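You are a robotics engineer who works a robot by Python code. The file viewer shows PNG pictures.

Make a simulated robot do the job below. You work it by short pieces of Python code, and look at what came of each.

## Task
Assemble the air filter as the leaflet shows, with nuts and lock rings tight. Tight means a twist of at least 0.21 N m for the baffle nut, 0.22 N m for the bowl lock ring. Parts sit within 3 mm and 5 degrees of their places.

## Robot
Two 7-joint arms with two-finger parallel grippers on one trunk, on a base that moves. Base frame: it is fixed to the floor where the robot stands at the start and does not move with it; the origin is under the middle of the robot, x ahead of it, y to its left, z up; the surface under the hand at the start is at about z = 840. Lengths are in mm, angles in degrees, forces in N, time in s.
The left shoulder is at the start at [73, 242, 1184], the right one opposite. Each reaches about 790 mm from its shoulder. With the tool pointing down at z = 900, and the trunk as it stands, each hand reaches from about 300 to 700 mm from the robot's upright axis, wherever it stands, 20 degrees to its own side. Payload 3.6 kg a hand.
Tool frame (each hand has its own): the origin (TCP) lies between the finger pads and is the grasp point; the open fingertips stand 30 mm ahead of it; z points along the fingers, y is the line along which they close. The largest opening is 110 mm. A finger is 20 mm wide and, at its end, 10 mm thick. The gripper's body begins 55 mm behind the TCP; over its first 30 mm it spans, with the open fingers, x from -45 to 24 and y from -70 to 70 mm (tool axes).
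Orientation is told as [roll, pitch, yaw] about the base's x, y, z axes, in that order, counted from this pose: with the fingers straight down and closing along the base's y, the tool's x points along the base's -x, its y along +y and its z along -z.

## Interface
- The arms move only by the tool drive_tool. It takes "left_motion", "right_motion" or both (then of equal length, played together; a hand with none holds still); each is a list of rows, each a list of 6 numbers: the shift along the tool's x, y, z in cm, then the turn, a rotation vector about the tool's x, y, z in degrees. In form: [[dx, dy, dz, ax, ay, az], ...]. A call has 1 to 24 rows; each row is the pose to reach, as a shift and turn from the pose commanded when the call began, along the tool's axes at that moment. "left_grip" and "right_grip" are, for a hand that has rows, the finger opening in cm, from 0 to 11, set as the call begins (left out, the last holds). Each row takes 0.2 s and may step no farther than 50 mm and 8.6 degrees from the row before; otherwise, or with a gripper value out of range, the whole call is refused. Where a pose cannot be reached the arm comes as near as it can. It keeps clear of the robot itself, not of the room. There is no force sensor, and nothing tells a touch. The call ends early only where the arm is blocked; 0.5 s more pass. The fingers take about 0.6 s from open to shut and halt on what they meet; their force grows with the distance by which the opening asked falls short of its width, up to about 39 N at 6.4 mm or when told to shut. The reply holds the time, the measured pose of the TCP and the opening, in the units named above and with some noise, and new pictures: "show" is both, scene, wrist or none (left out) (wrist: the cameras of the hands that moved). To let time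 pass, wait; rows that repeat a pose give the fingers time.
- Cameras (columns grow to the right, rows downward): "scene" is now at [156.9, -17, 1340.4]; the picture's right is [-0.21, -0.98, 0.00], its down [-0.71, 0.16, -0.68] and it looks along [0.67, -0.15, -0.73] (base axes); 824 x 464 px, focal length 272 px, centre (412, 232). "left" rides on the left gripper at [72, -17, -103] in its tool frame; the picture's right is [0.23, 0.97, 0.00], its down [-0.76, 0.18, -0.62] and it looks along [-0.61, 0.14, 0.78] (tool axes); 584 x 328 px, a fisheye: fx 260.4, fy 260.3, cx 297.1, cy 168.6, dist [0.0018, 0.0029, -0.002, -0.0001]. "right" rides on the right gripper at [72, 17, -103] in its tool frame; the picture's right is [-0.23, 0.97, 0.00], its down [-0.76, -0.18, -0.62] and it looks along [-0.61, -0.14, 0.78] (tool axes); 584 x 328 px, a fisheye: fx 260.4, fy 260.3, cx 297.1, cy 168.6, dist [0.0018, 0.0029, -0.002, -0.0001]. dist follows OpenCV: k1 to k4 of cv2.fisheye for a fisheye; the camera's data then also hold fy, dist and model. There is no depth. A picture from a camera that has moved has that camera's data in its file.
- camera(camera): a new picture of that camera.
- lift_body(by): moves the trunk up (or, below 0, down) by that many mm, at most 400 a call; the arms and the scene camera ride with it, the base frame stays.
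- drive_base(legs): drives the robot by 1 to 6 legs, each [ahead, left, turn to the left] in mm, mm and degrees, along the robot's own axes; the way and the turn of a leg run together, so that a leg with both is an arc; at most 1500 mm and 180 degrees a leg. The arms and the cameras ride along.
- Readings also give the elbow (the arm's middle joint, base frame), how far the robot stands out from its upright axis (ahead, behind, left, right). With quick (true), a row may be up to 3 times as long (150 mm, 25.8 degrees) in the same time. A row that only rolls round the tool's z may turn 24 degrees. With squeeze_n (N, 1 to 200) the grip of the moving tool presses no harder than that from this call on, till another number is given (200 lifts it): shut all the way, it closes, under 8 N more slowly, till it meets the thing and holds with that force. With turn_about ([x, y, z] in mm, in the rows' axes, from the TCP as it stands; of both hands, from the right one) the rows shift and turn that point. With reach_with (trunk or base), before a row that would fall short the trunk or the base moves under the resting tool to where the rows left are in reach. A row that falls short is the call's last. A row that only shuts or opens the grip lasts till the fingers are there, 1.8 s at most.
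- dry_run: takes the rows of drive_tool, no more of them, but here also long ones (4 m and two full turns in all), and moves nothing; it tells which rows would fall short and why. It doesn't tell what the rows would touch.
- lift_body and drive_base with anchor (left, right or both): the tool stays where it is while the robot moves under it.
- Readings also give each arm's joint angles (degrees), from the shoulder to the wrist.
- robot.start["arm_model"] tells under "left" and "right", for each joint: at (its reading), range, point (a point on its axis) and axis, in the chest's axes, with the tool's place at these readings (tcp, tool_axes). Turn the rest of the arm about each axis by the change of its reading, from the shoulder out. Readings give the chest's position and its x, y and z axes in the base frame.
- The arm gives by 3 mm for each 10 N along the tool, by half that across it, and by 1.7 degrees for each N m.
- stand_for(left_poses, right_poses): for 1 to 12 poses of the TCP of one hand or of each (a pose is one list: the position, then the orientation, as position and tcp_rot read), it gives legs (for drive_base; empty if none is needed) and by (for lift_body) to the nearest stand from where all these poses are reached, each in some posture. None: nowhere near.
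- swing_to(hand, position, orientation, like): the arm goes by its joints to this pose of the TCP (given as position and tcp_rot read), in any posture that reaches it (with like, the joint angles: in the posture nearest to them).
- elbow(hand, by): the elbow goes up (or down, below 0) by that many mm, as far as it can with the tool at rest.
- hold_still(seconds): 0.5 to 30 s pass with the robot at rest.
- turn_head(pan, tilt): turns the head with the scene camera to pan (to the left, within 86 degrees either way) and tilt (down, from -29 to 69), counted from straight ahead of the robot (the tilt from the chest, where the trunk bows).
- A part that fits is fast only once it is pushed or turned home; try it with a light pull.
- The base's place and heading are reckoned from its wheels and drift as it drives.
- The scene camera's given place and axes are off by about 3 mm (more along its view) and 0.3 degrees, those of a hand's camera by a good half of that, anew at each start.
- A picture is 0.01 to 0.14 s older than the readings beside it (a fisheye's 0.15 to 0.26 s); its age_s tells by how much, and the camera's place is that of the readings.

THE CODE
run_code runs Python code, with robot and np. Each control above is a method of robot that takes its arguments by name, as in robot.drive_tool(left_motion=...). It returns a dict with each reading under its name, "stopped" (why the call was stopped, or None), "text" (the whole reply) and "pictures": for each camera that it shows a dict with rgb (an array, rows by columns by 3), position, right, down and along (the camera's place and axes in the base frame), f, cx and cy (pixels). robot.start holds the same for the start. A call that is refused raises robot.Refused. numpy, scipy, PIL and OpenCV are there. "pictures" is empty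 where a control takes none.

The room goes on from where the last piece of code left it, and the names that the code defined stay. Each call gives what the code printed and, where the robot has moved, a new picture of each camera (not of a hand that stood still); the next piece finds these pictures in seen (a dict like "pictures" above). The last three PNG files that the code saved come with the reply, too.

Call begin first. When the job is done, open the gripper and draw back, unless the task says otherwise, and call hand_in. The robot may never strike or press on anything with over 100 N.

Request:
begin()

```text
The code runs in /workdir/runs/start0.
time_s: 0.0
left_position: [379.3, 161.7, 1149.5]
left_tcp_rot: [0.0, 0.0, 0.2]
left_gripper_width: 110.1
left_joint angles: [130.3, 43.1, -95.7, 119.7, 155.4, -113.4, 113.5]
left_elbow: [284.4, 434.7, 1311.3]
right_position: [398.5, -210.4, 1238.8]
right_tcp_rot: [0.0, 0.1, -0.1]
right_gripper_width: 109.9
right_joint angles: [137.6, 45.8, -92.7, 105.7, -106.5, 135.1, -166.2]
right_elbow: [261.7, -442.7, 1332.1]
trunk travel left (down, up): [-300.0, 463.0]
robot x, y, heading: [-0.1, -1.4, 0.0]
stands out: [453.0, 274.0, 498.0, 510.0]
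chest position: [54.3, 0.4, 1186.6]
chest axes: [[0.989, 0.0, -0.1479], [0.0, 1.0, 0.0], [0.1479, 0.0, 0.989]]
head pan, tilt: [-12.3, 47.0]
at 0 s; pictures: scene, right, left
```

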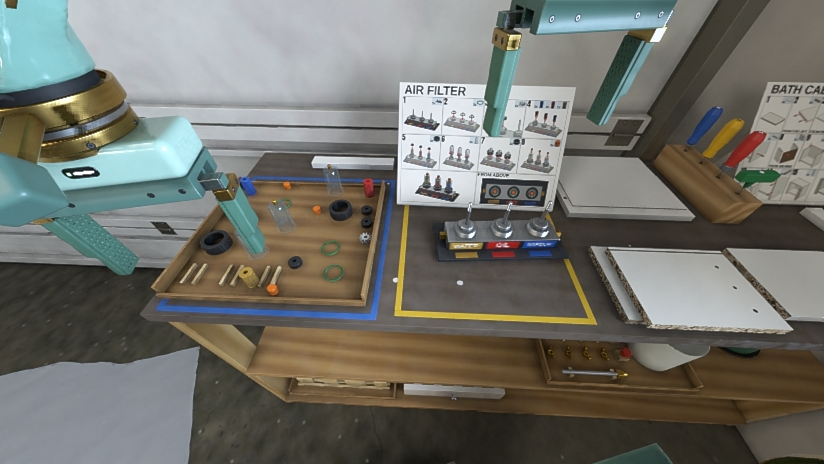

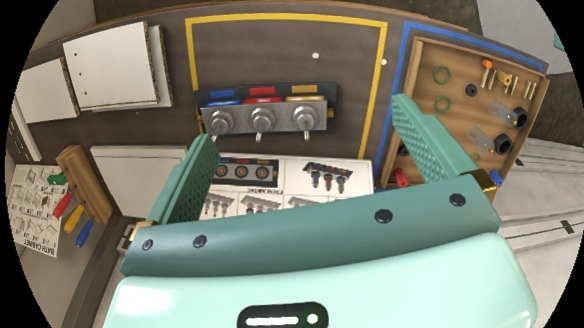

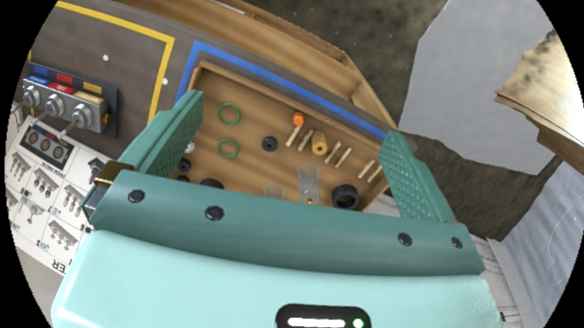

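```python
import cv2, json
from PIL import Image
print(robot.start.keys())
for k,v in robot.start['pictures'].items():
    print(k, {a:(b if a!='rgb' else b.shape) for a,b in v.items()})
print(robot.start['arm_model'])
def crop(p,x0,y0,x1,y1,s,name):
    im=p['rgb'] if isinstance(p,dict) else p
    c=np.ascontiguousarray(im[y0:y1,x0:x1])
    c=cv2.resize(c,None,fx=s,fy=s,interpolation=cv2.INTER_CUBIC)
    Image.fromarray(c).save(name)
sc=robot.start['pictures']['scene']
crop(sc,385,70,590,280,5,'a.png')
crop(sc,140,150,410,320,4,'b.png')
```

```text
dict_keys(['stopped', 'text', 'time_s', 'left_position', 'left_tcp_rot', 'left_gripper_width', 'left_joint angles', 'left_elbow', 'right_position', 'right_tcp_rot', 'right_gripper_width', 'right_joint angles', 'right_elbow', 'trunk travel left (down, up)', 'robot x, y, heading', 'stands out', 'chest position', 'chest axes', 'head pan, tilt', 'pictures', 'arm_model'])
scene {'position': array([ 156.9,  -17. , 1340.4]), 'right': array([-2.131e-01, -9.770e-01,  1.000e-04]), 'down': array([-0.7144,  0.1557, -0.6822]), 'along': array([ 0.6665, -0.1454, -0.7312]), 'f': 272.5, 'cx': 412.0, 'cy': 232.0, 'age_s': 0.05, 'rgb': (464, 824, 3)}
right {'position': array([ 326.1, -194.1, 1343.5]), 'right': array([ 0.2274,  0.9739, -0.0029]), 'down': array([ 0.7628, -0.1763,  0.6222]), 'along': array([ 0.6054, -0.1436, -0.7829]), 'f': 260.4, 'cx': 297.1, 'cy': 168.6, 'fy': 260.3, 'dist': array([ 0.0018,  0.0029, -0.002 , -0.0001]), 'model': 'fisheye', 'age_s': 0.233, 'rgb': (328, 584, 3)}
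left {'position': array([ 307.5,  144.5, 1252.7]), 'right': array([-0.2286,  0.9735,  0.0014]), 'down': array([0.7624, 0.1782, 0.6221]), 'along': array([ 0.6054,  0.1432, -0.783 ]), 'f': 260.4, 'cx': 297.1, 'cy': 168.6, 'fy': 260.3, 'dist': array([ 0.0018,  0.0029, -0.002 , -0.0001]), 'model': 'fisheye', 'age_s': 0.182, 'rgb': (328, 584, 3)}
{'left': {'at': [130.29, 43.09, -95.69, 119.73, 155.37, -113.38, 113.47], 'range': [[-66.0, 170.0], [-23.0, 147.0], [-147.0, 147.0], [2.0, 144.0], [-164.0, 164.0], [-164.0, 164.0], [-172.0, 172.0]], 'point': [[19.4, 173.7, 0.2], [19.4, 241.7, 0.2], [71.5, 305.7, 44.4], [210.1, 433.7, 158.2], [253.8, 351.1, 183.0], [298.8, 161.2, 199.1], [306.9, 161.2, 144.7]], 'axis': [[0.0, -1.0, 0.0], [-0.647, 0.0, 0.7625], [-0.5568, -0.6832, -0.4725], [0.5922, 0.0724, -0.8025], [-0.2297, 0.9698, -0.0821], [-0.8598, 0.344, 0.3774], [-0.1477, -0.0002, 0.989]], 'slides': [False, False, False, False, False, False, False], 'tcp': [326.8, 161.2, 11.2], 'tool_axes': [[-0.989, -0.0009, -0.1477], [-0.0009, 1.0, 0.0], [0.1477, 0.0002, -0.989]]}, 'right': {'at': [137.59, 45.81, -92.68, 105.74, -106.5, 135.1, -166.2], 'range': [[-66.0, 170.0], [-23.0, 147.0], [-147.0, 147.0], [2.0, 144.0], [-164.0, 164.0], [-164.0, 164.0], [-172.0, 172.0]], 'point': [[19.4, -173.7, 0.2], [19.4, -241.7, 0.2], [63.3, -308.8, 48.4], [181.0, -445.1, 175.4], [232.5, -380.0, 225.0], [305.0, -210.7, 291.4], [313.2, -210.7, 237.0]], 'axis': [[0.0, -1.0, 0.0], [0.7387, 0.0, -0.674], [0.4698, -0.717, 0.5149], [-0.7153, 0.0327, 0.6981], [0.3705, 0.8647, 0.3392], [-0.1308, 0.8407, -0.5255], [0.1478, -0.0003, -0.989]], 'slides': [False, False, False, False, False, False, False], 'tcp': [333.1, -210.8, 103.5], 'tool_axes': [[-0.989, -0.0005, -0.1478], [-0.0004, 1.0, -0.0004], [0.1478, -0.0003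, -0.989]]}}
at 0 s; pictures: a.png, b.png
```

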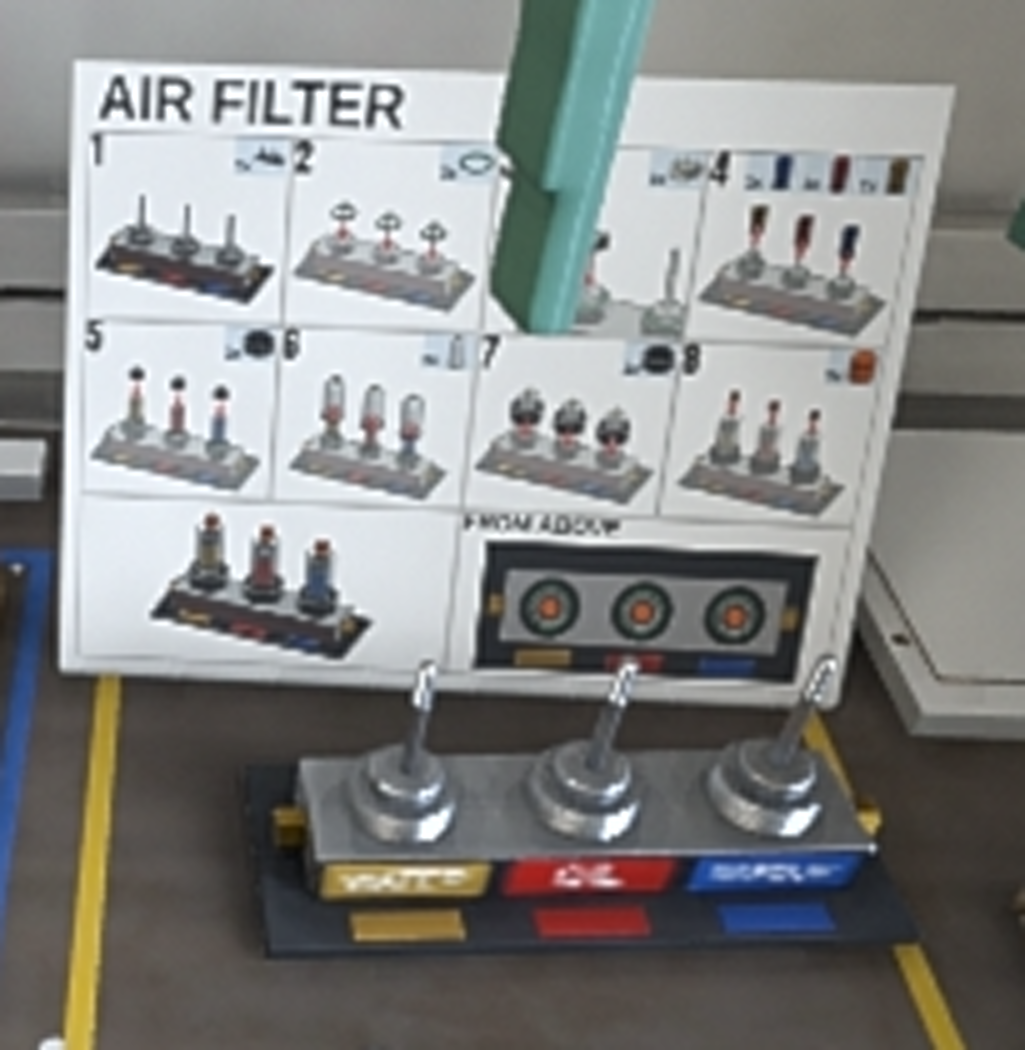

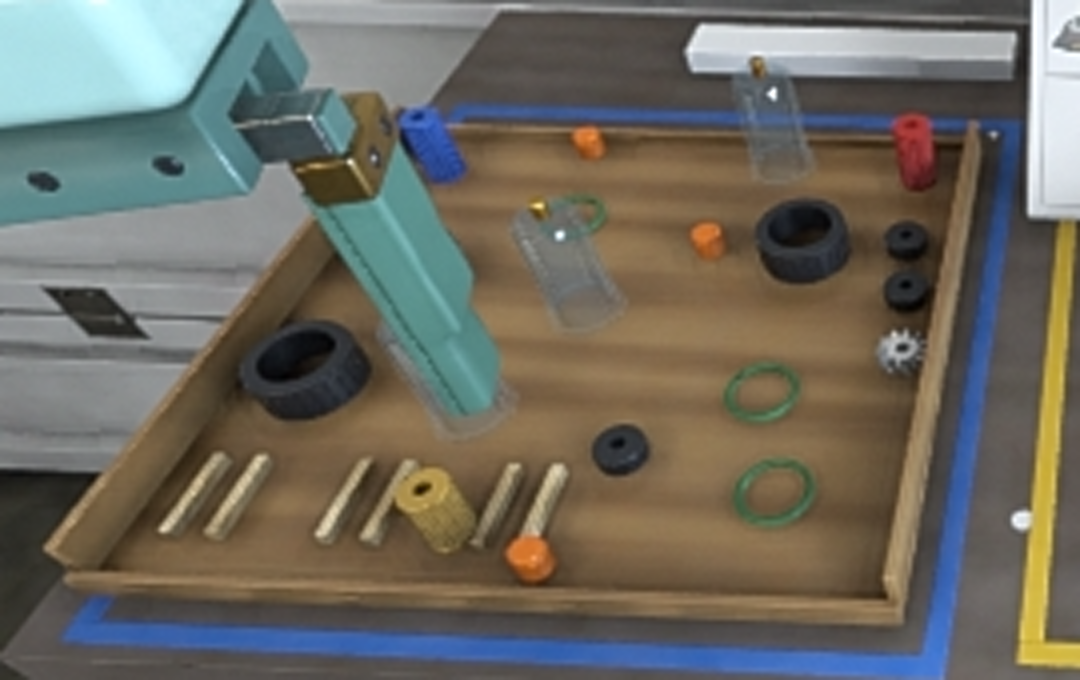

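```python
lib = r'''
import numpy as np, cv2
from PIL import Image
from scipy.spatial.transform import Rotation as Rot
R0=np.diag([-1.,1.,-1.])
def rpy2R(r): return Rot.from_euler('xyz',r,degrees=True).as_matrix()@R0
def R2rpy(R): return Rot.from_matrix(R@R0.T).as_euler('xyz',degrees=True)
def camR(p):
    M=np.array([p['right'],p['down'],p['along']],float).T
    U,S,Vt=np.linalg.svd(M); return U@Vt
def rayc(p,u,v):
    x=(u-p['cx'])/p['f']; y=(v-p['cy'])/p.get('fy',p['f'])
    if p.get('model')=='fisheye':
        td=np.hypot(x,y); k=p['dist']; t=td
        for i in range(8):
            t=td/(1+k[0]*t**2+k[1]*t**4+k[2]*t**6+k[3]*t**8)
        s=np.sin(t)/max(td,1e-9)
        d=np.array([x*s,y*s,np.cos(t)])
    else:
        d=np.array([x,y,1.]); d/=np.linalg.norm(d)
    return d
def ray(p,u,v): return camR(p)@rayc(p,u,v)
def atz(p,u,v,z):
    d=ray(p,u,v); o=np.array(p['position'],float); return o+d*(z-o[2])/d[2]
def proj(p,P):
    P=np.atleast_2d(np.array(P,float)); c=(P-np.array(p['position']))@camR(p)
    if p.get('model')=='fisheye':
        r=np.hypot(c[:,0],c[:,1]); t=np.arctan2(r,c[:,2]); k=p['dist']
        td=t*(1+k[0]*t**2+k[1]*t**4+k[2]*t**6+k[3]*t**8); s=td/np.maximum(r,1e-9)
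        return np.c_[p['cx']+p['f']*c[:,0]*s,p['cy']+p['fy']*c[:,1]*s]
    return np.c_[p['cx']+p['f']*c[:,0]/c[:,2],p['cy']+p['f']*c[:,1]/c[:,2]]
def tri(obs):
    A=np.zeros((3,3)); b=np.zeros(3)
    for p,u,v in obs:
        d=ray(p,u,v); M=np.eye(3)-np.outer(d,d); A+=M; b+=M@np.array(p['position'])
    X=np.linalg.solve(A,b)
    return X,[np.round(proj(p,X)[0]-[u,v],1) for p,u,v in obs]
def crop(p,x0,y0,x1,y1,s,name=None):
    im=p['rgb'] if isinstance(p,dict) else p
    c=np.ascontiguousarray(im[y0:y1,x0:x1])
    c=cv2.resize(c,None,fx=s,fy=s,interpolation=cv2.INTER_CUBIC)
    if name: Image.fromarray(c).save(name)
    return c
def sample(p,P,shape):
    uv=proj(p,P).astype(np.float32).reshape(shape[0],shape[1],2)
    return cv2.remap(np.ascontiguousarray(p['rgb']),uv[...,0],uv[...,1],cv2.INTER_CUBIC)
def ortho(p,x0,x1,y0,y1,z,s=3,name=None,grid=20):
    # picture up = +x, picture left = +y
    H=int((x1-x0)*s); W=int((y1-y0)*s)
    xs=x1-(np.arange(H)+.5)/s; ys=y1-(np.arange(W)+.5)/s
    X,Y=np.meshgrid(xs,ys,indexing='ij')
    im=sample(p,np.c_[X.ravel(),Y.ravel(),np.full(X.size,z)],(H,W))
    if grid:
        for x in np.arange(np.ceil(x0/grid)*grid,x1,grid):
            r=int((x1-x)*s); cv2.line(im,(0,r),(8,r),(255,255,0),1); cv2.putText(im,'%d'%x,(9,r+4),0,0.4,(255,255,0),1)
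            for y in np.arange(np.ceil(y0/grid)*grid,y1,grid):
                cv2.circle(im,(int((y1-y)*s),r),1,(0,255,255),-1)
        for y in np.arange(np.ceil(y0/grid)*grid,y1,grid):
            c=int((y1-y)*s); cv2.line(im,(c,0),(c,8),(255,255,0),1); cv2.putText(im,'%d'%y,(c-14,20),0,0.4,(255,255,0),1)
    if name: Image.fromarray(im).save(name)
    return im
def virt(p,target,fov=40,N=900,name=None,up=(0,0,1),M=None):
    # pinhole view from p's place at target
    M=M or N
    o=np.array(p['position'],float); a=np.array(target,float)-o; a/=np.linalg.norm(a)
    r=np.cross(a,up); r/=np.linalg.norm(r); d=np.cross(a,r)
    f=N/2/np.tan(np.radians(fov/2))
    U,V=np.meshgrid((np.arange(N)-N/2)/f,(np.arange(M)-M/2)/f)
    P=o+100*(a+U.reshape(-1,1)*r+V.reshape(-1,1)*d)
    im=sample(p,P,(M,N))
    if name: Image.fromarray(im).save(name)
    return dict(rgb=im,position=o,right=r,down=d,along=a,f=f,cx=N/2,cy=M/2)
'''
open('lib.py','w').write(lib); exec(lib)
np.set_printoptions(precision=2,suppress=True,linewidth=150)
for n,(u,v) in dict(leafBL=(397,204),leafBR=(553,211),plateFL=(438,261),plateFR=(568,259),trayFL=(156,296),trayFR=(366,305),trayBR=(385,185),yFL=(395,315),yFR=(596,324),edge=(400,328)).items():
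    print(n,atz(sc,u,v,840))
ortho(sc,280,800,-520,480,840,1.2,'a.png',50)
print(robot.start['text'])
```

```text
leafBL [725.84 -98.48 840.  ]
leafBR [ 607.71 -505.91  840.  ]
plateFL [ 511.85 -155.26  840.  ]
plateFR [ 453.7  -448.87  840.  ]
trayFL [549.19 437.11 840.  ]
trayFR [436.73  16.52 840.  ]
trayBR [818.22 -78.56 840.  ]
yFL [403.22 -36.74 840.  ]
yFR [ 303.38 -408.7   840.  ]
edge [375.4  -41.49 840.  ]
time_s: 0.0
left_position: [379.3, 161.7, 1149.5]
left_tcp_rot: [0.0, 0.0, 0.2]
left_gripper_width: 110.1
left_joint angles: [130.3, 43.1, -95.7, 119.7, 155.4, -113.4, 113.5]
left_elbow: [284.4, 434.7, 1311.3]
right_position: [398.5, -210.4, 1238.8]
right_tcp_rot: [0.0, 0.1, -0.1]
right_gripper_width: 109.9
right_joint angles: [137.6, 45.8, -92.7, 105.7, -106.5, 135.1, -166.2]
right_elbow: [261.7, -442.7, 1332.1]
trunk travel left (down, up): [-300.0, 463.0]
robot x, y, heading: [-0.1, -1.4, 0.0]
stands out: [453.0, 274.0, 498.0, 510.0]
chest position: [54.3, 0.4, 1186.6]
chest axes: [[0.989, 0.0, -0.1479], [0.0, 1.0, 0.0], [0.1479, 0.0, 0.989]]
head pan, tilt: [-12.3, 47.0]
at 0 s; pictures: a.png
```

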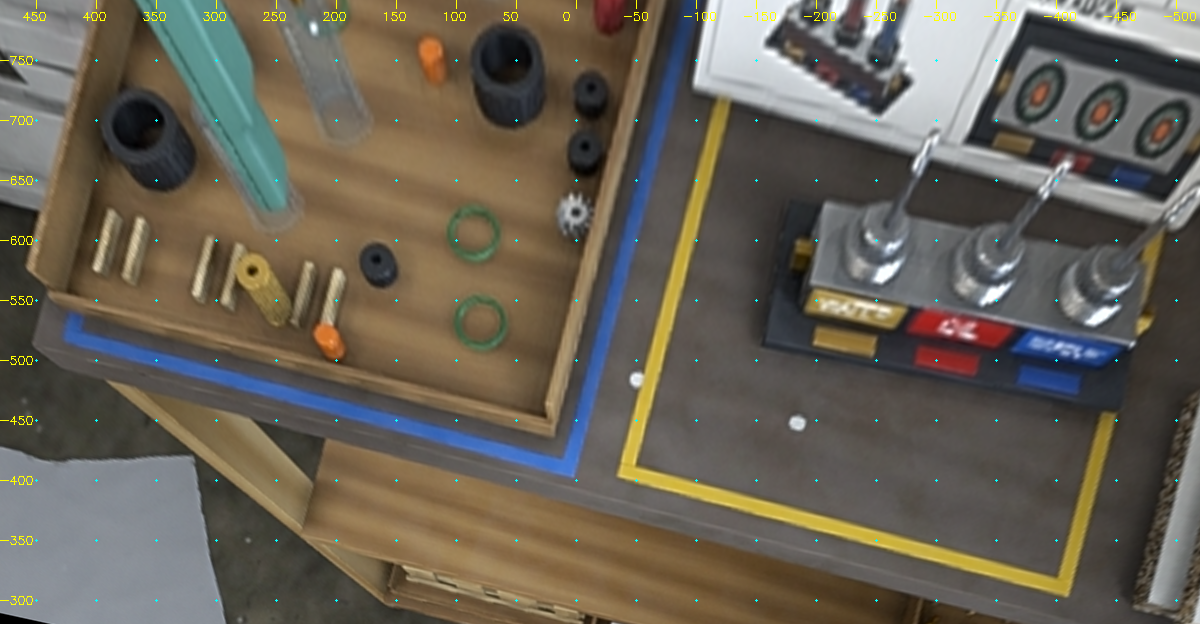

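```python
import time
lib2 = r'''
def meas(h,r=None):
    r=r or S['last']; return np.array(r[h+'_position'],float), rpy2R(r[h+'_tcp_rot'])
def sync(h):
    S[h]=meas(h)
def upd(r):
    S['last']=r; return r
def rows_for(h,wps,step=40,astep=8):
    p0,Rc=S[h]; rows=[]; pa,Ra=p0,Rc
    for w in wps:
        pb=np.array(w[0],float); Rb=w[1]
        st=w[2] if len(w)>2 else step
        rv=Rot.from_matrix(Ra.T@Rb).as_rotvec()
        roll_only=np.linalg.norm(pb-pa)<1e-6 and np.linalg.norm(rv[:2])<1e-6
        n=int(max(1,np.ceil(np.linalg.norm(pb-pa)/st-1e-6),np.ceil(np.degrees(np.linalg.norm(rv))/(22 if roll_only and astep==8 else astep)-1e-6)))
        for i in range(1,n+1):
            rows.append((pa+(pb-pa)*i/n, Ra@Rot.from_rotvec(rv*i/n).as_matrix()))
        pa,Ra=pb,Rb
    return rows
def rel(h,poses):
    p0,Rc=S[h]
    return [list(map(float,np.r_[Rc.T@(p-p0)/10,np.degrees(Rot.from_matrix(Rc.T@R).as_rotvec())])) for p,R in poses]
def play(h,poses,grip=None,show=None,verbose=True,**kw):
    r=None
    while poses:
        n=0
        while n<min(24,len(poses)) and np.degrees(Rot.from_matrix(S[h][1].T@poses[n][1]).magnitude())<170: n+=1
        ch,poses=poses[:n],poses[n:]
        a={h+'_motion':rel(h,ch)}
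        if grip is not None: a[h+'_grip']=grip/10; grip=None
        if show and not poses: a['show']=show
        r=upd(robot.drive_tool(**a,**kw))
        S[h]=ch[-1]
        pm,Rm=meas(h)
        e=pm-S[h][0]; ea=np.degrees(Rot.from_matrix(Rm@S[h][1].T).as_rotvec())
        short=('short' in r['text'])
        if r['stopped'] or short:
            print('STOP',r['stopped'],'|',r['text'][:400]); sync(h); S['stop']=True; return r
    S['stop']=False
    if verbose: print(h,'at',pm,np.round(R2rpy(Rm),1),'err',e,ea,'w',r[h+'_gripper_width'],'t',r['time_s'])
    return r
def toR(o): 
    o=np.array(o,float); return o if o.shape==(3,3) else rpy2R(o)
def move(h,p,o=None,grip=None,step=40,astep=8,**kw):
    R=S[h][1] if o is None else toR(o)
    return play(h,rows_for(h,[(p,R)],step,astep),grip,**kw)
def path(h,wps,grip=None,step=40,astep=8,**kw):
    return play(h,rows_for(h,[(w[0],toR(w[1]))+tuple(w[2:]) for w in wps],step,astep),grip,**kw)
def gripto(h,w,**kw):
    return play(h,[S[h]],w,**kw)
def dry(h,wps):
    r=robot.dry_run(**{h+'_motion':rel(h,[(np.array(w[0],float),toR(w[1])) for w in wps])}); print(r['text']); return r
def cam(n):
    r=robot.camera(camera=n); return r['pictures'][n]
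def J(h): return np.array(S['last'][h+'_joint angles'])
'''
open('lib2.py','w').write(lib2); exec(lib2)
S={'last':robot.start}; sync('left'); sync('right')
dry('right',[([500,-290,1150],[0,-40,-15])])
```

```text
every row is in reach
at 0 s; pictures: scene
```

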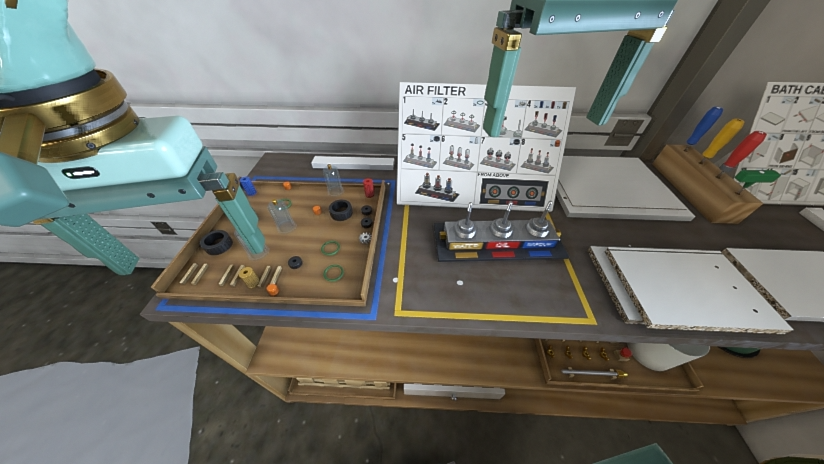

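```python
r=move('right',[520,-270,1150],[0,-45,-15])
print(r['text'])
```

```text
right at [ 522.1 -270.1 1148.6] [  0.  -45.  -14.8] err [ 2.1 -0.1 -1.4] [ 0.  -0.   0.2] w 109.9 t 1.7
time_s: 1.7
left_position: [379.3, 161.3, 1149.8]
left_tcp_rot: [0.0, 0.1, 0.2]
left_gripper_width: 110.1
left_joint angles: [130.3, 43.1, -95.7, 119.7, 155.4, -113.4, 113.5]
left_elbow: [280.3, 431.3, 1312.5]
right_position: [522.1, -270.1, 1148.6]
right_tcp_rot: [0.0, -45.0, -14.8]
right_gripper_width: 109.9
right_joint angles: [122.7, 57.1, -98.1, 124.0, -149.2, 103.6, -130.9]
right_elbow: [249.9, -485.2, 1260.6]
right joints allow a turn about the tool's z of: [310.0, -60.0]
trunk travel left (down, up): [-300.0, 463.0]
robot x, y, heading: [-0.1, -1.4, 0.0]
stands out: [565.0, 274.0, 497.0, 553.0]
chest position: [54.3, 0.2, 1186.6]
chest axes: [[0.989, 0.0, -0.1479], [0.0, 1.0, 0.0002], [0.1479, -0.0002, 0.989]]
head pan, tilt: [-12.3, 47.0]
at 2 s; pictures: scene, right
```

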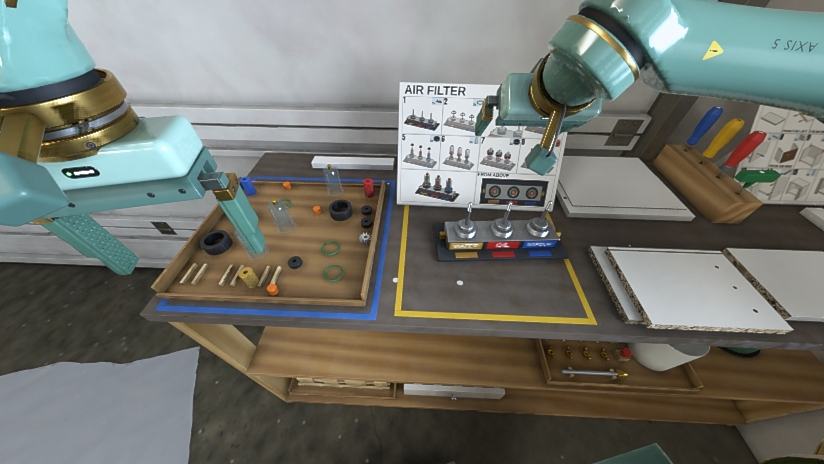

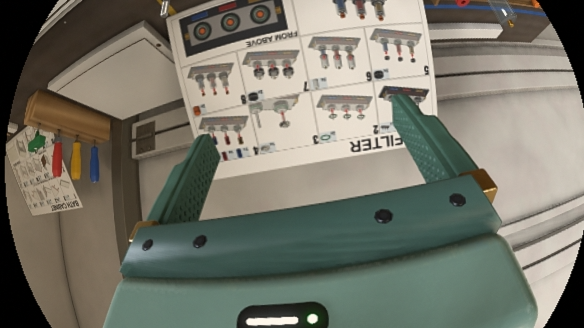

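```python
pr=seen['right']
for a,b in [((495,191.5),(260,14)),((513,192),(229,22)),((532,193),(200,32)),((462,91),(355,147))]:
    print(tri([(sc,*a),(pr,*b)]))
v=virt(pr,[720,-310,1020],75,1100,'a.png',M=850)
```

```text
(array([ 706.63, -373.5 ,  859.3 ]), [array([-1.2, -2. ]), array([-2.9, -2.4])])
(array([ 724.81, -447.58,  826.59]), [array([-1. , -0.8]), array([-1.9, -0.6])])
(array([ 750.17, -541.35,  783.9 ]), [array([-0.3, -0. ]), array([-0.4,  0.1])])
(array([ 807.63, -284.82, 1097.53]), [array([ 1.5, -1.9]), array([ 1.5, -2.9])])
at 2 s; pictures: a.png
```

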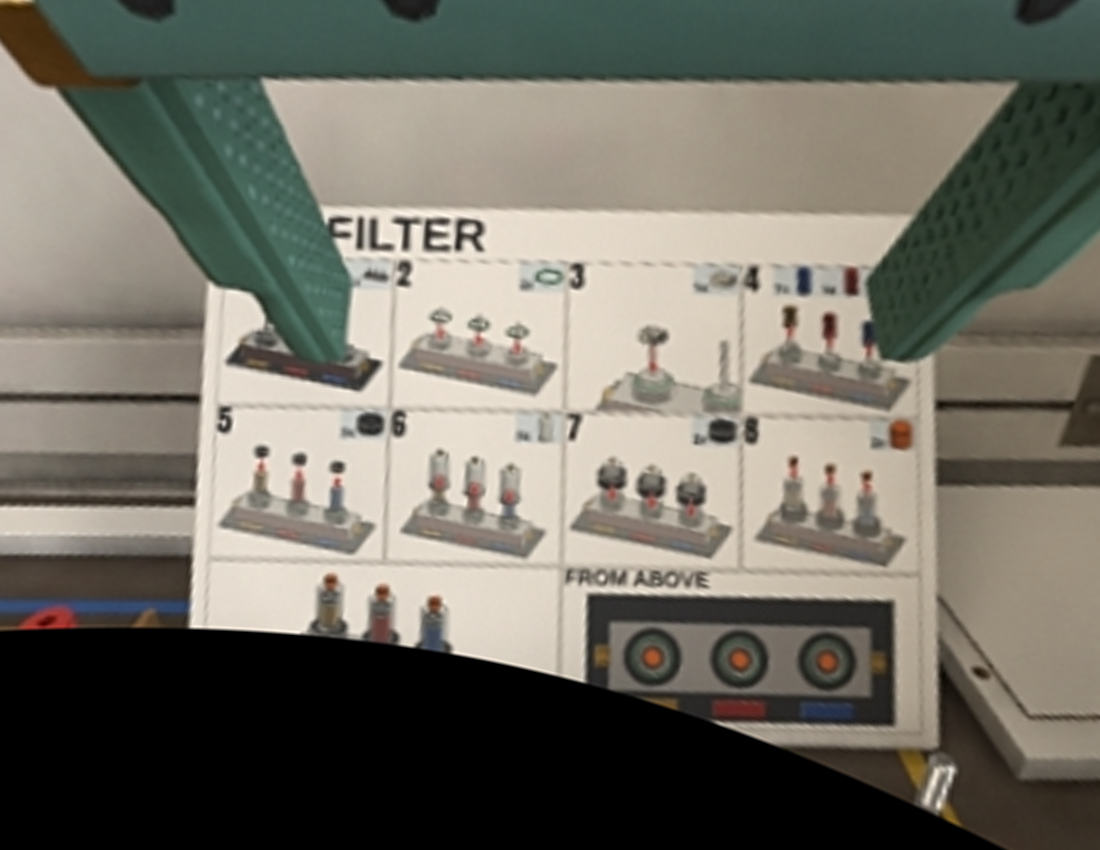

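```python
r=move('right',[630,-310,1090],[0,-45,-15])
robot.hold_still(seconds=0.5)
p2=cam('right')
print(tri([(pr,355,147),(sc,462,91)]))
v=virt(p2,[740,-320,1010],95,1300,'a.png',M=900)
```

```text
right at [ 632.4 -309.  1088.7] [  0.1 -45.  -14.7] err [ 2.4  1.  -1.3] [ 0.07 -0.02  0.37] w 109.9 t 3.1
(array([ 807.63, -284.82, 1097.53]), [array([ 1.5, -2.9]), array([ 1.5, -1.9])])
at 4 s; pictures: scene, right, a.png
```

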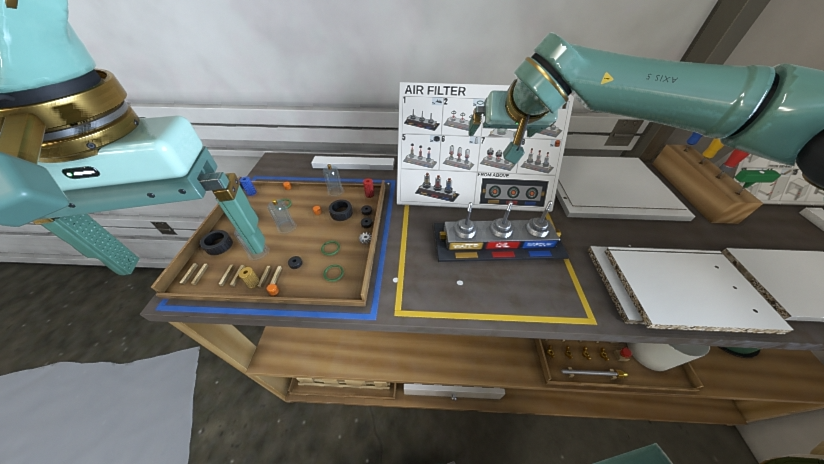

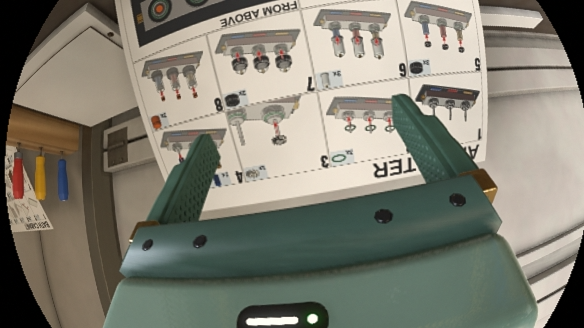

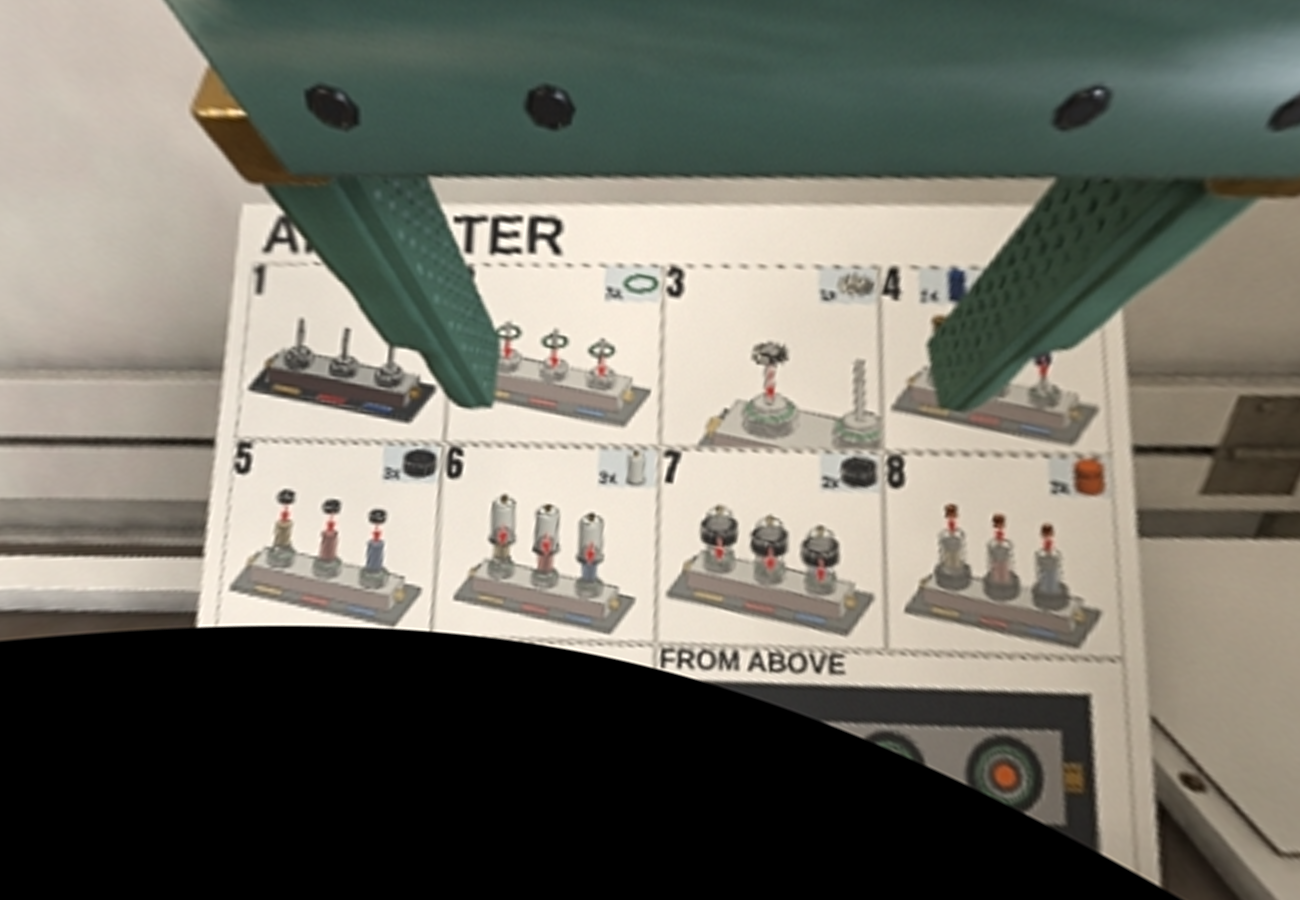

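```python
for a,b in [((355,147),(380,170)),((315,140),(324,161)),((370,75),(403,70)),((302,86),(312,88)),((260,14),(198,-3))]:
    print(tri([(pr,*a),(p2,*b)]))
def avg(n,k=4):
    ps=[cam(n) for i in range(k)]
    p=dict(ps[-1]); p['rgb']=np.mean([q['rgb'] for q in ps],0).round().astype(np.uint8)
    for key in ('position','right','down','along'): p[key]=np.mean([q[key] for q in ps],0)
    return p
p2=avg('right',4)
c=np.array(p2['position'])
virt(p2,c+100*ray(p2,280,135),42,1100,'a.png',M=800);
```

```text
(array([ 862.54, -294.84, 1090.5 ]), [array([ 1. , -1.2]), array([-1.4,  1.6])])
(array([ 865.39, -368.74, 1060.94]), [array([ 0.6, -0.2]), array([-0.8,  0.3])])
(array([ 790.94, -235.94,  994.77]), [array([-0.3, -1.6]), array([0.4, 2.4])])
(array([ 627.02, -295.76, 1060.18]), [array([ 0.3, -1.2]), array([-0.6,  2.5])])
(array([ 568.62, -308.26, 1018.71]), [array([-4.9, 13.3]), array([ 10.1, -29. ])])
at 4 s; pictures: a.png
```

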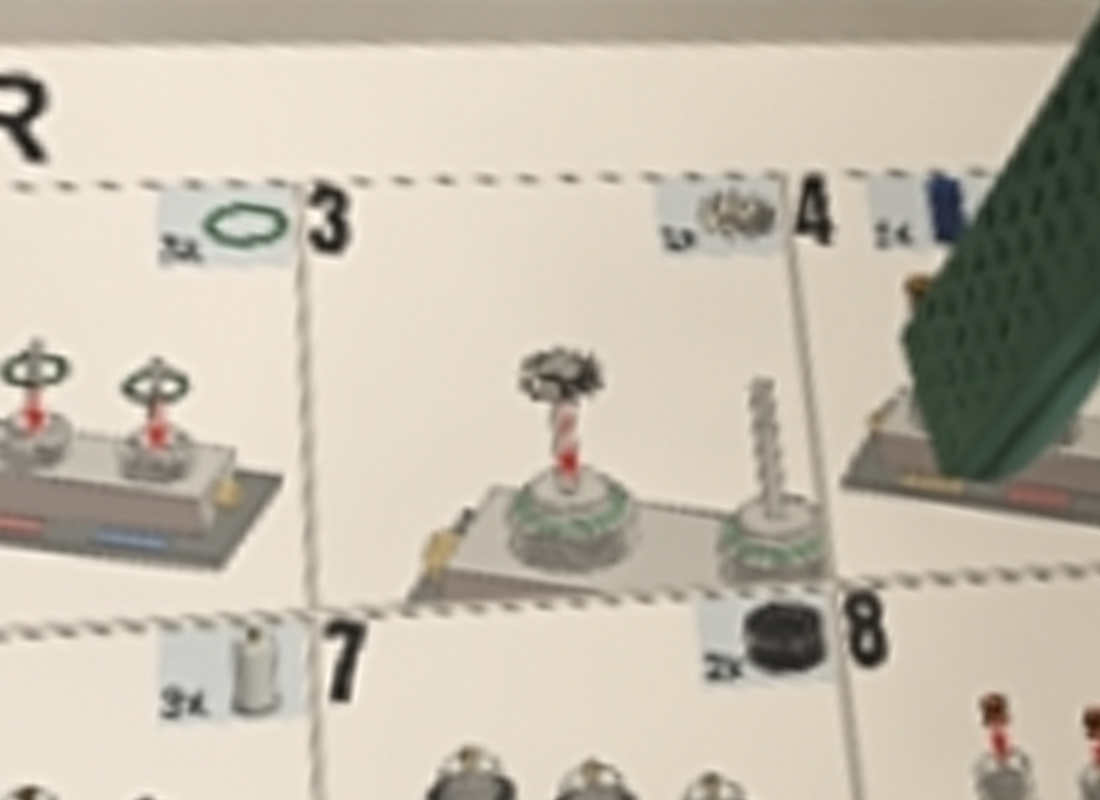

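```python
r=move('right',[680,-345,1060],[0,-42,-15])
robot.hold_still(seconds=0.5)
p3=avg('right',3)
c=np.array(p3['position'])
virt(p3,c+100*ray(p3,300,105),75,1300,'a.png',M=900);
```

```text
right at [ 680.  -345.4 1062.1] [  0.  -42.2 -14.6] err [ 0.  -0.4  2.1] [-0.05 -0.19  0.4 ] w 109.9 t 4.6
at 5 s; pictures: scene, right, a.png
```

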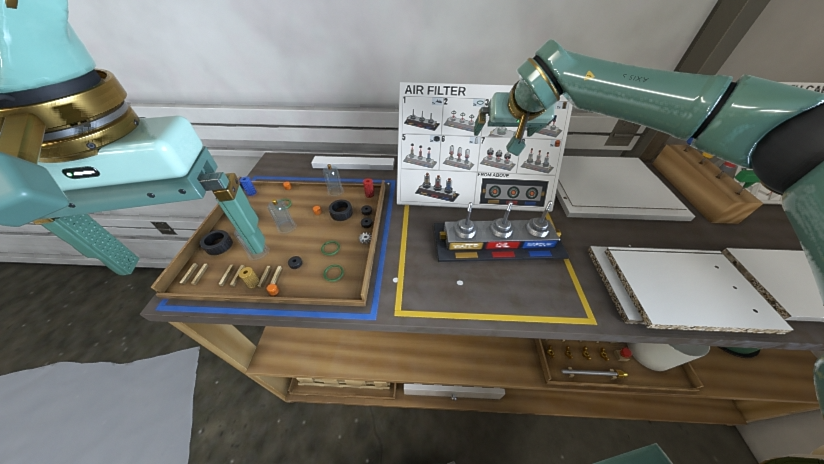

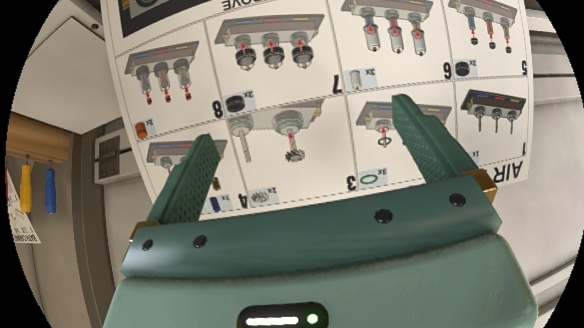

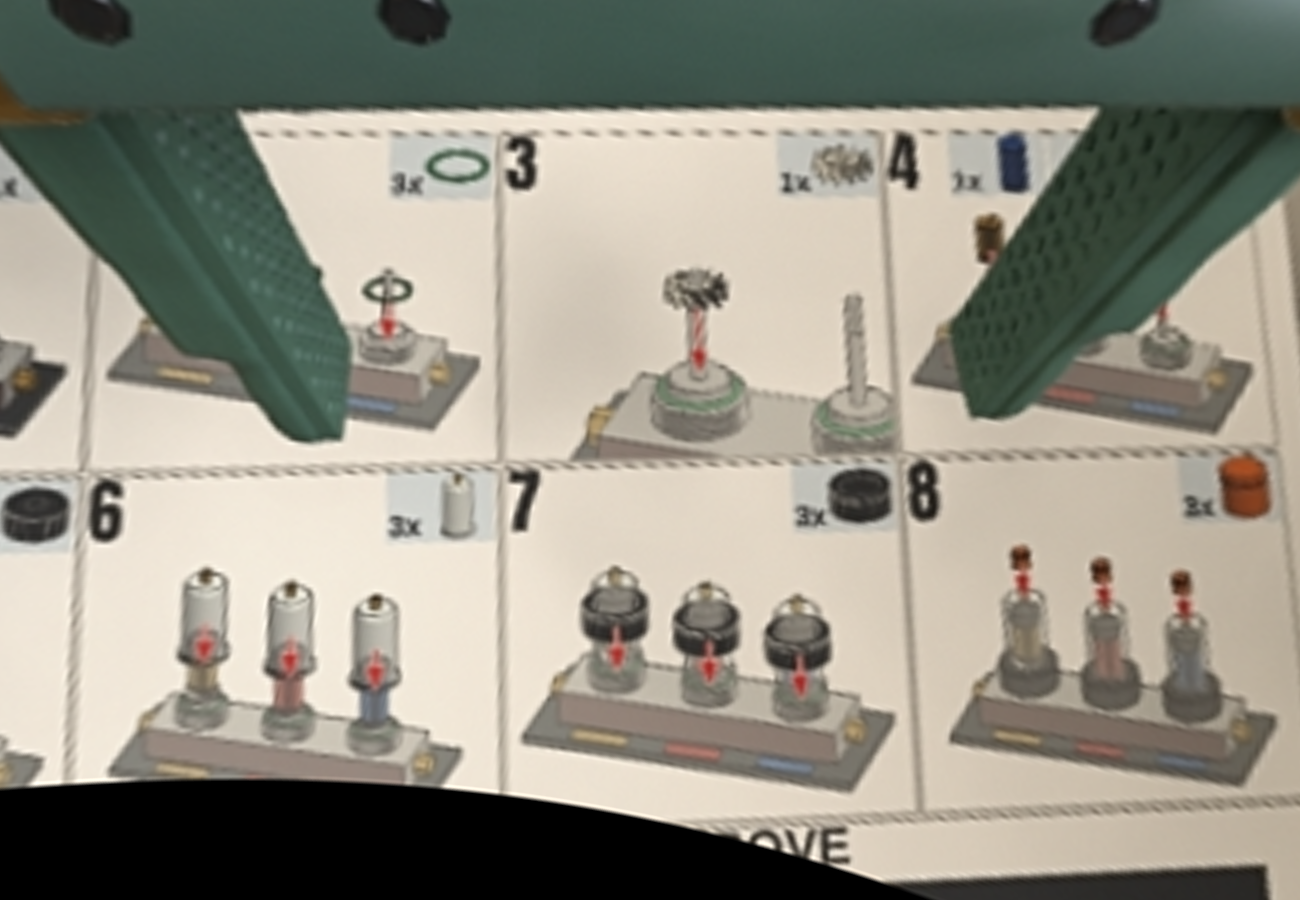

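```python
r=path('right',[([560,-300,1130],[0,-20,-15]),([500,-290,1090],[0,0,-15])])
robot.hold_still(seconds=0.5)
m1=avg('right',3)
r=move('left',[560,230,1130],[0,0,-15])
robot.hold_still(seconds=0.5)
t1=avg('left',3)
virt(m1,[520,-310,900],70,1200,'a.png',M=800);
ortho(t1,420,920,-100,460,845,2,'b.png',50);
```

```text
right at [ 501.3 -291.2 1091.2] [  0.2  -0.1 -14.8] err [ 1.3 -1.2  1.2] [ 0.17 -0.15  0.2 ] w 109.9 t 6.9
left at [ 559.5  228.8 1128. ] [  0.1   0.2 -15. ] err [-0.5 -1.2 -2. ] [ 0.15  0.17 -0.  ] w 110.1 t 9.0
at 10 s; pictures: scene, right, left, a.png, b.png
```

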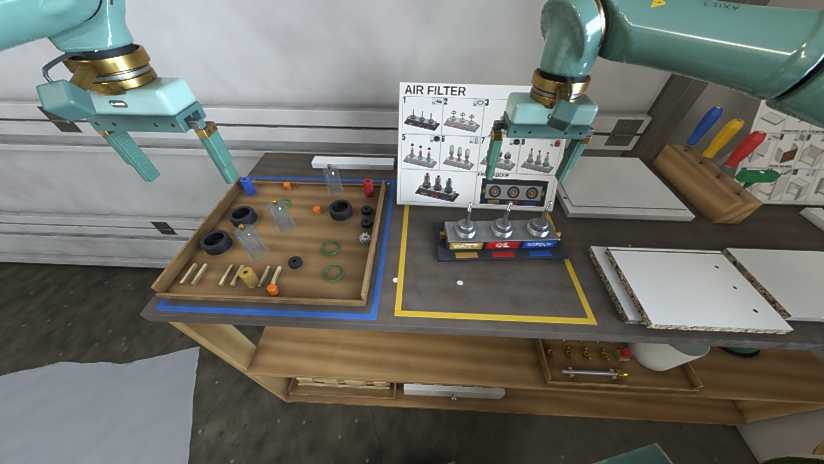

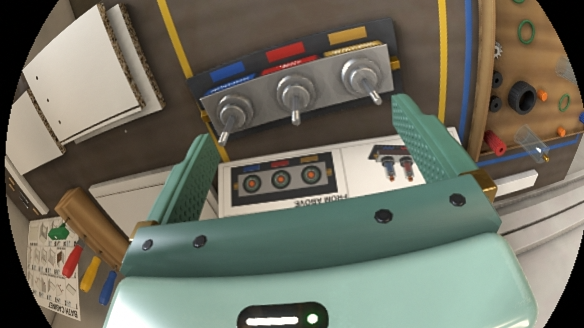

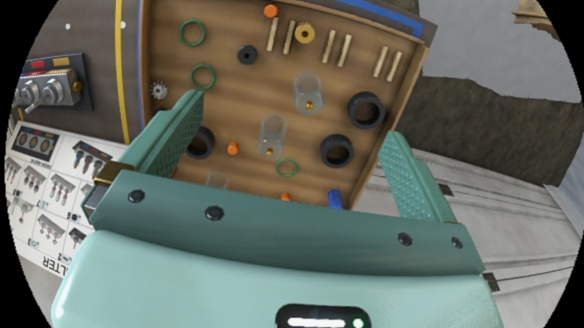

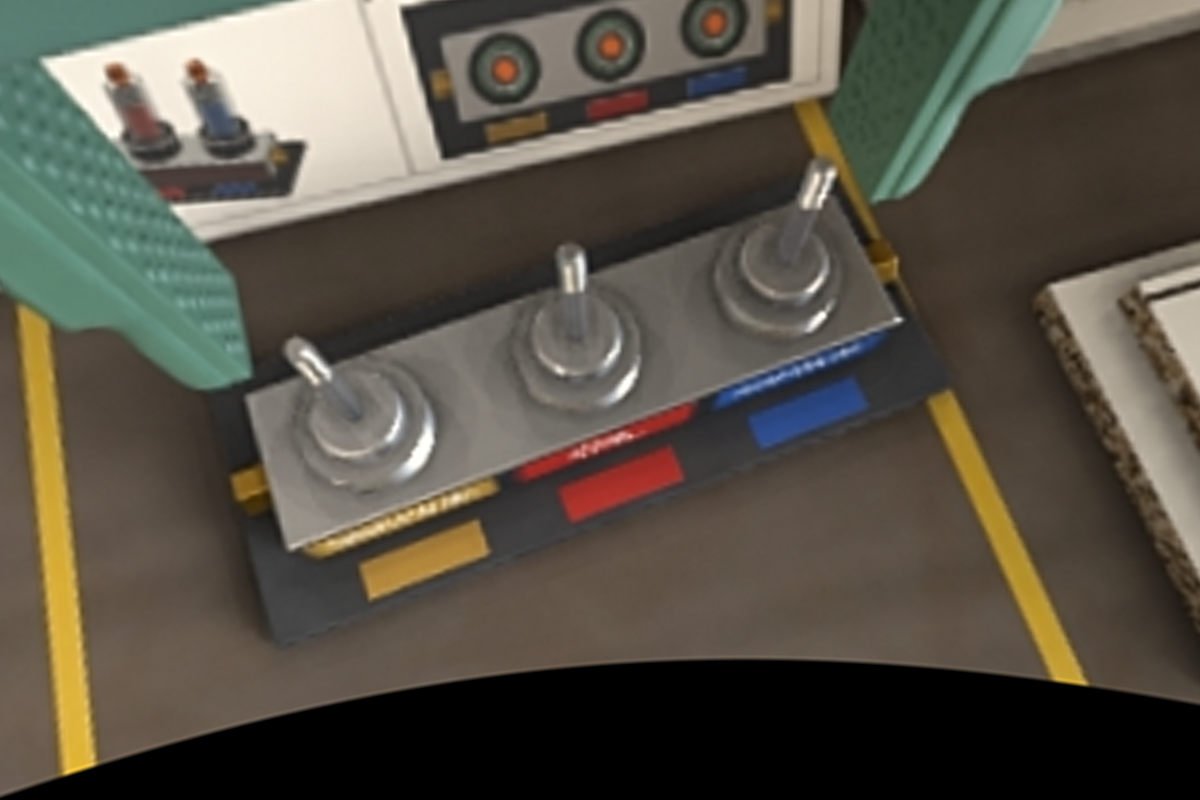

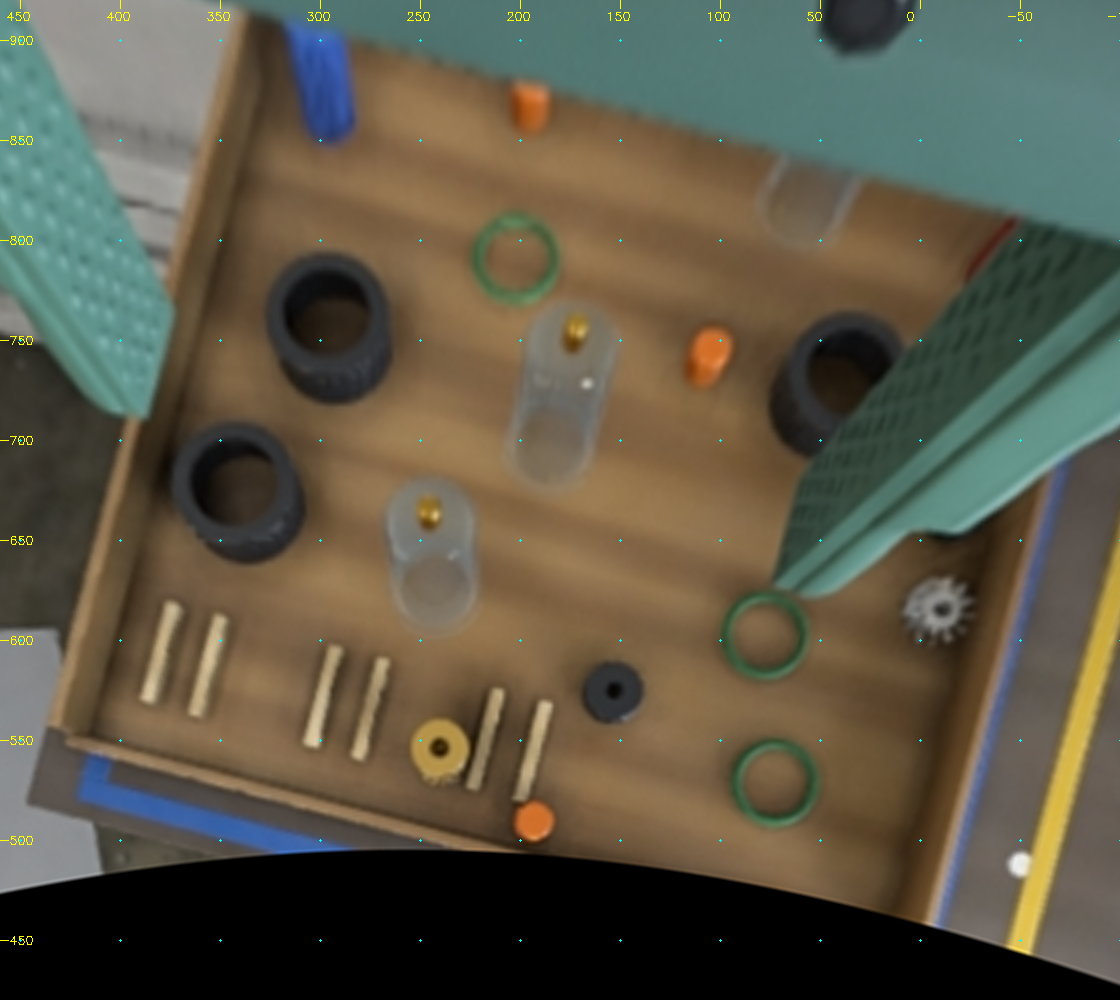

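```python
def sf(**k):
    try:
        r=robot.stand_for(**k); print(r['text'] if isinstance(r,dict) else r)
    except Exception as e: print('ERR',e)
far=[[860,295,880,0,0,0],[865,195,880,0,0,0],[815,55,920,0,0,0],[790,-30,890,0,0,0],[510,195,880,0,0,0]]
st=[[560,-220,1040,0,0,-15],[510,-400,1040,0,0,-15],[510,-400,930,0,0,-15]]
sf(left_poses=far)
sf(left_poses=far+st)
sf(right_poses=far+st)
sf(left_poses=far,right_poses=st)
for p in far+st:
    print(p,end=' '); dry('left',[(p[:3],p[3:])])
r=robot.turn_head(pan=0,tilt=69)
```

```text
legs: [[75.0, 150.0, 0.0], [0.0, 0.0, -60.0]]
by: -300.0
legs: [[150.0, 150.0, 0.0], [0.0, 0.0, -90.0]]
by: -200.0
legs: [[150.0, 150.0, 0.0], [0.0, 0.0, 60.0]]
by: 100.0
legs: [[75.0, 150.0, 0.0], [0.0, 0.0, -30.0]]
by: -300.0
[860, 295, 880, 0, 0, 0] left hand would fall short: row 1 (row 1: the arm is stretched; short by 244.0 mm and 10.0 degrees; no clear posture reaches the last pose from here; it does with the base 200.0 mm ahead and 0.0 to the left and the trunk moved by -150.0; with reach_with the robot looks for a place from which the rows are in reach)
[865, 195, 880, 0, 0, 0] left hand would fall short: row 1 (row 1: the arm is stretched; short by 247.0 mm and 10.0 degrees; no clear posture reaches the last pose from here; it does with the base 200.0 mm ahead and 0.0 to the left and the trunk moved by -150.0; with reach_with the robot looks for a place from which the rows are in reach)
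[815, 55, 920, 0, 0, 0] left hand would fall short: row 1 (row 1: the arm is stretched; short by 216.0 mm and 9.0 degrees; no clear posture reaches the last pose from here; it does with the base 200.0 mm ahead and 0.0 to the left and the trunk moved by -150.0; with reach_with the robot looks for a place from which the rows are in reach)
[790, -30, 890, 0, 0, 0] left hand would fall short: row 1 (row 1: the arm is stretched; short by 233.0 mm and 9.0 degrees; no clear posture reaches the last pose from here; it does with the base 200.0 mm ahead and 0.0 to the left and the trunk moved by -150.0; with reach_with the robot looks for a place from which the rows are in reach)
[510, 195, 880, 0, 0, 0] every row is in reach
[560, -220, 1040, 0, 0, -15] left hand would fall short: row 1 (row 1: joint 2 at its end (1 is at the shoulder); short by 119.0 mm and 0.0 degrees; no clear posture reaches the last pose from here; it does with the base 0.0 mm ahead and -200.0 to the left; with reach_with the robot looks for a place from which the rows are in reach)
[510, -400, 1040, 0, 0, -15] left hand would fall short: row 1 (row 1: joint 2 at its end (1 is at the shoulder); short by 276.0 mm and 0.0 degrees; no clear posture reaches the last pose from here; it does with the base 0.0 mm ahead and -300.0 to the left; with reach_with the robot looks for a place from which the rows are in reach)
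[510, -400, 930, 0, 0, -15] left hand would fall short: row 1 (row 1: joint 2 at its end (1 is at the shoulder); short by 280.0 mm and 0.0 degrees; no clear posture reaches the last pose from here; it does with the base 0.0 mm ahead and -300.0 to the left; with reach_with the robot looks for a place from which the rows are in reach)
at 11 s; pictures: scene
```

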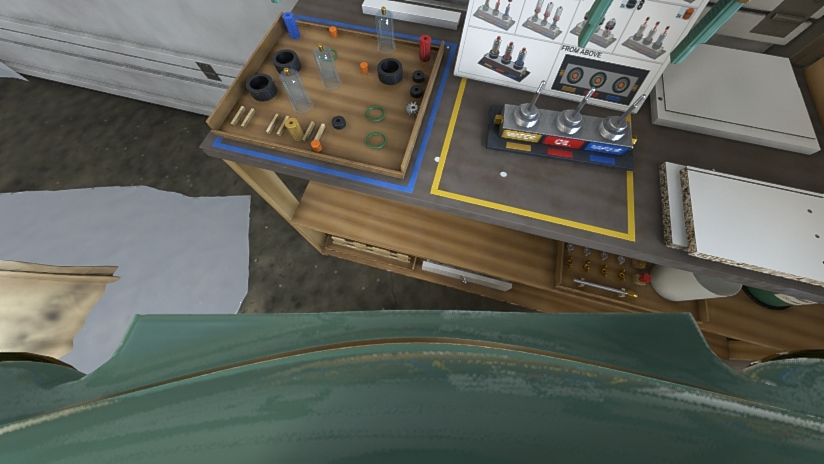

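```python
a=robot.turn_head(pan=75,tilt=55)['pictures']['scene']
b=robot.turn_head(pan=-75,tilt=55)['pictures']['scene']
Image.fromarray(np.vstack([a['rgb'],b['rgb']])).save('a.png')
look_l,look_r=a,b
r=upd(robot.turn_head(pan=-12,tilt=52))
```

```text
at 17 s; pictures: scene, a.png
```

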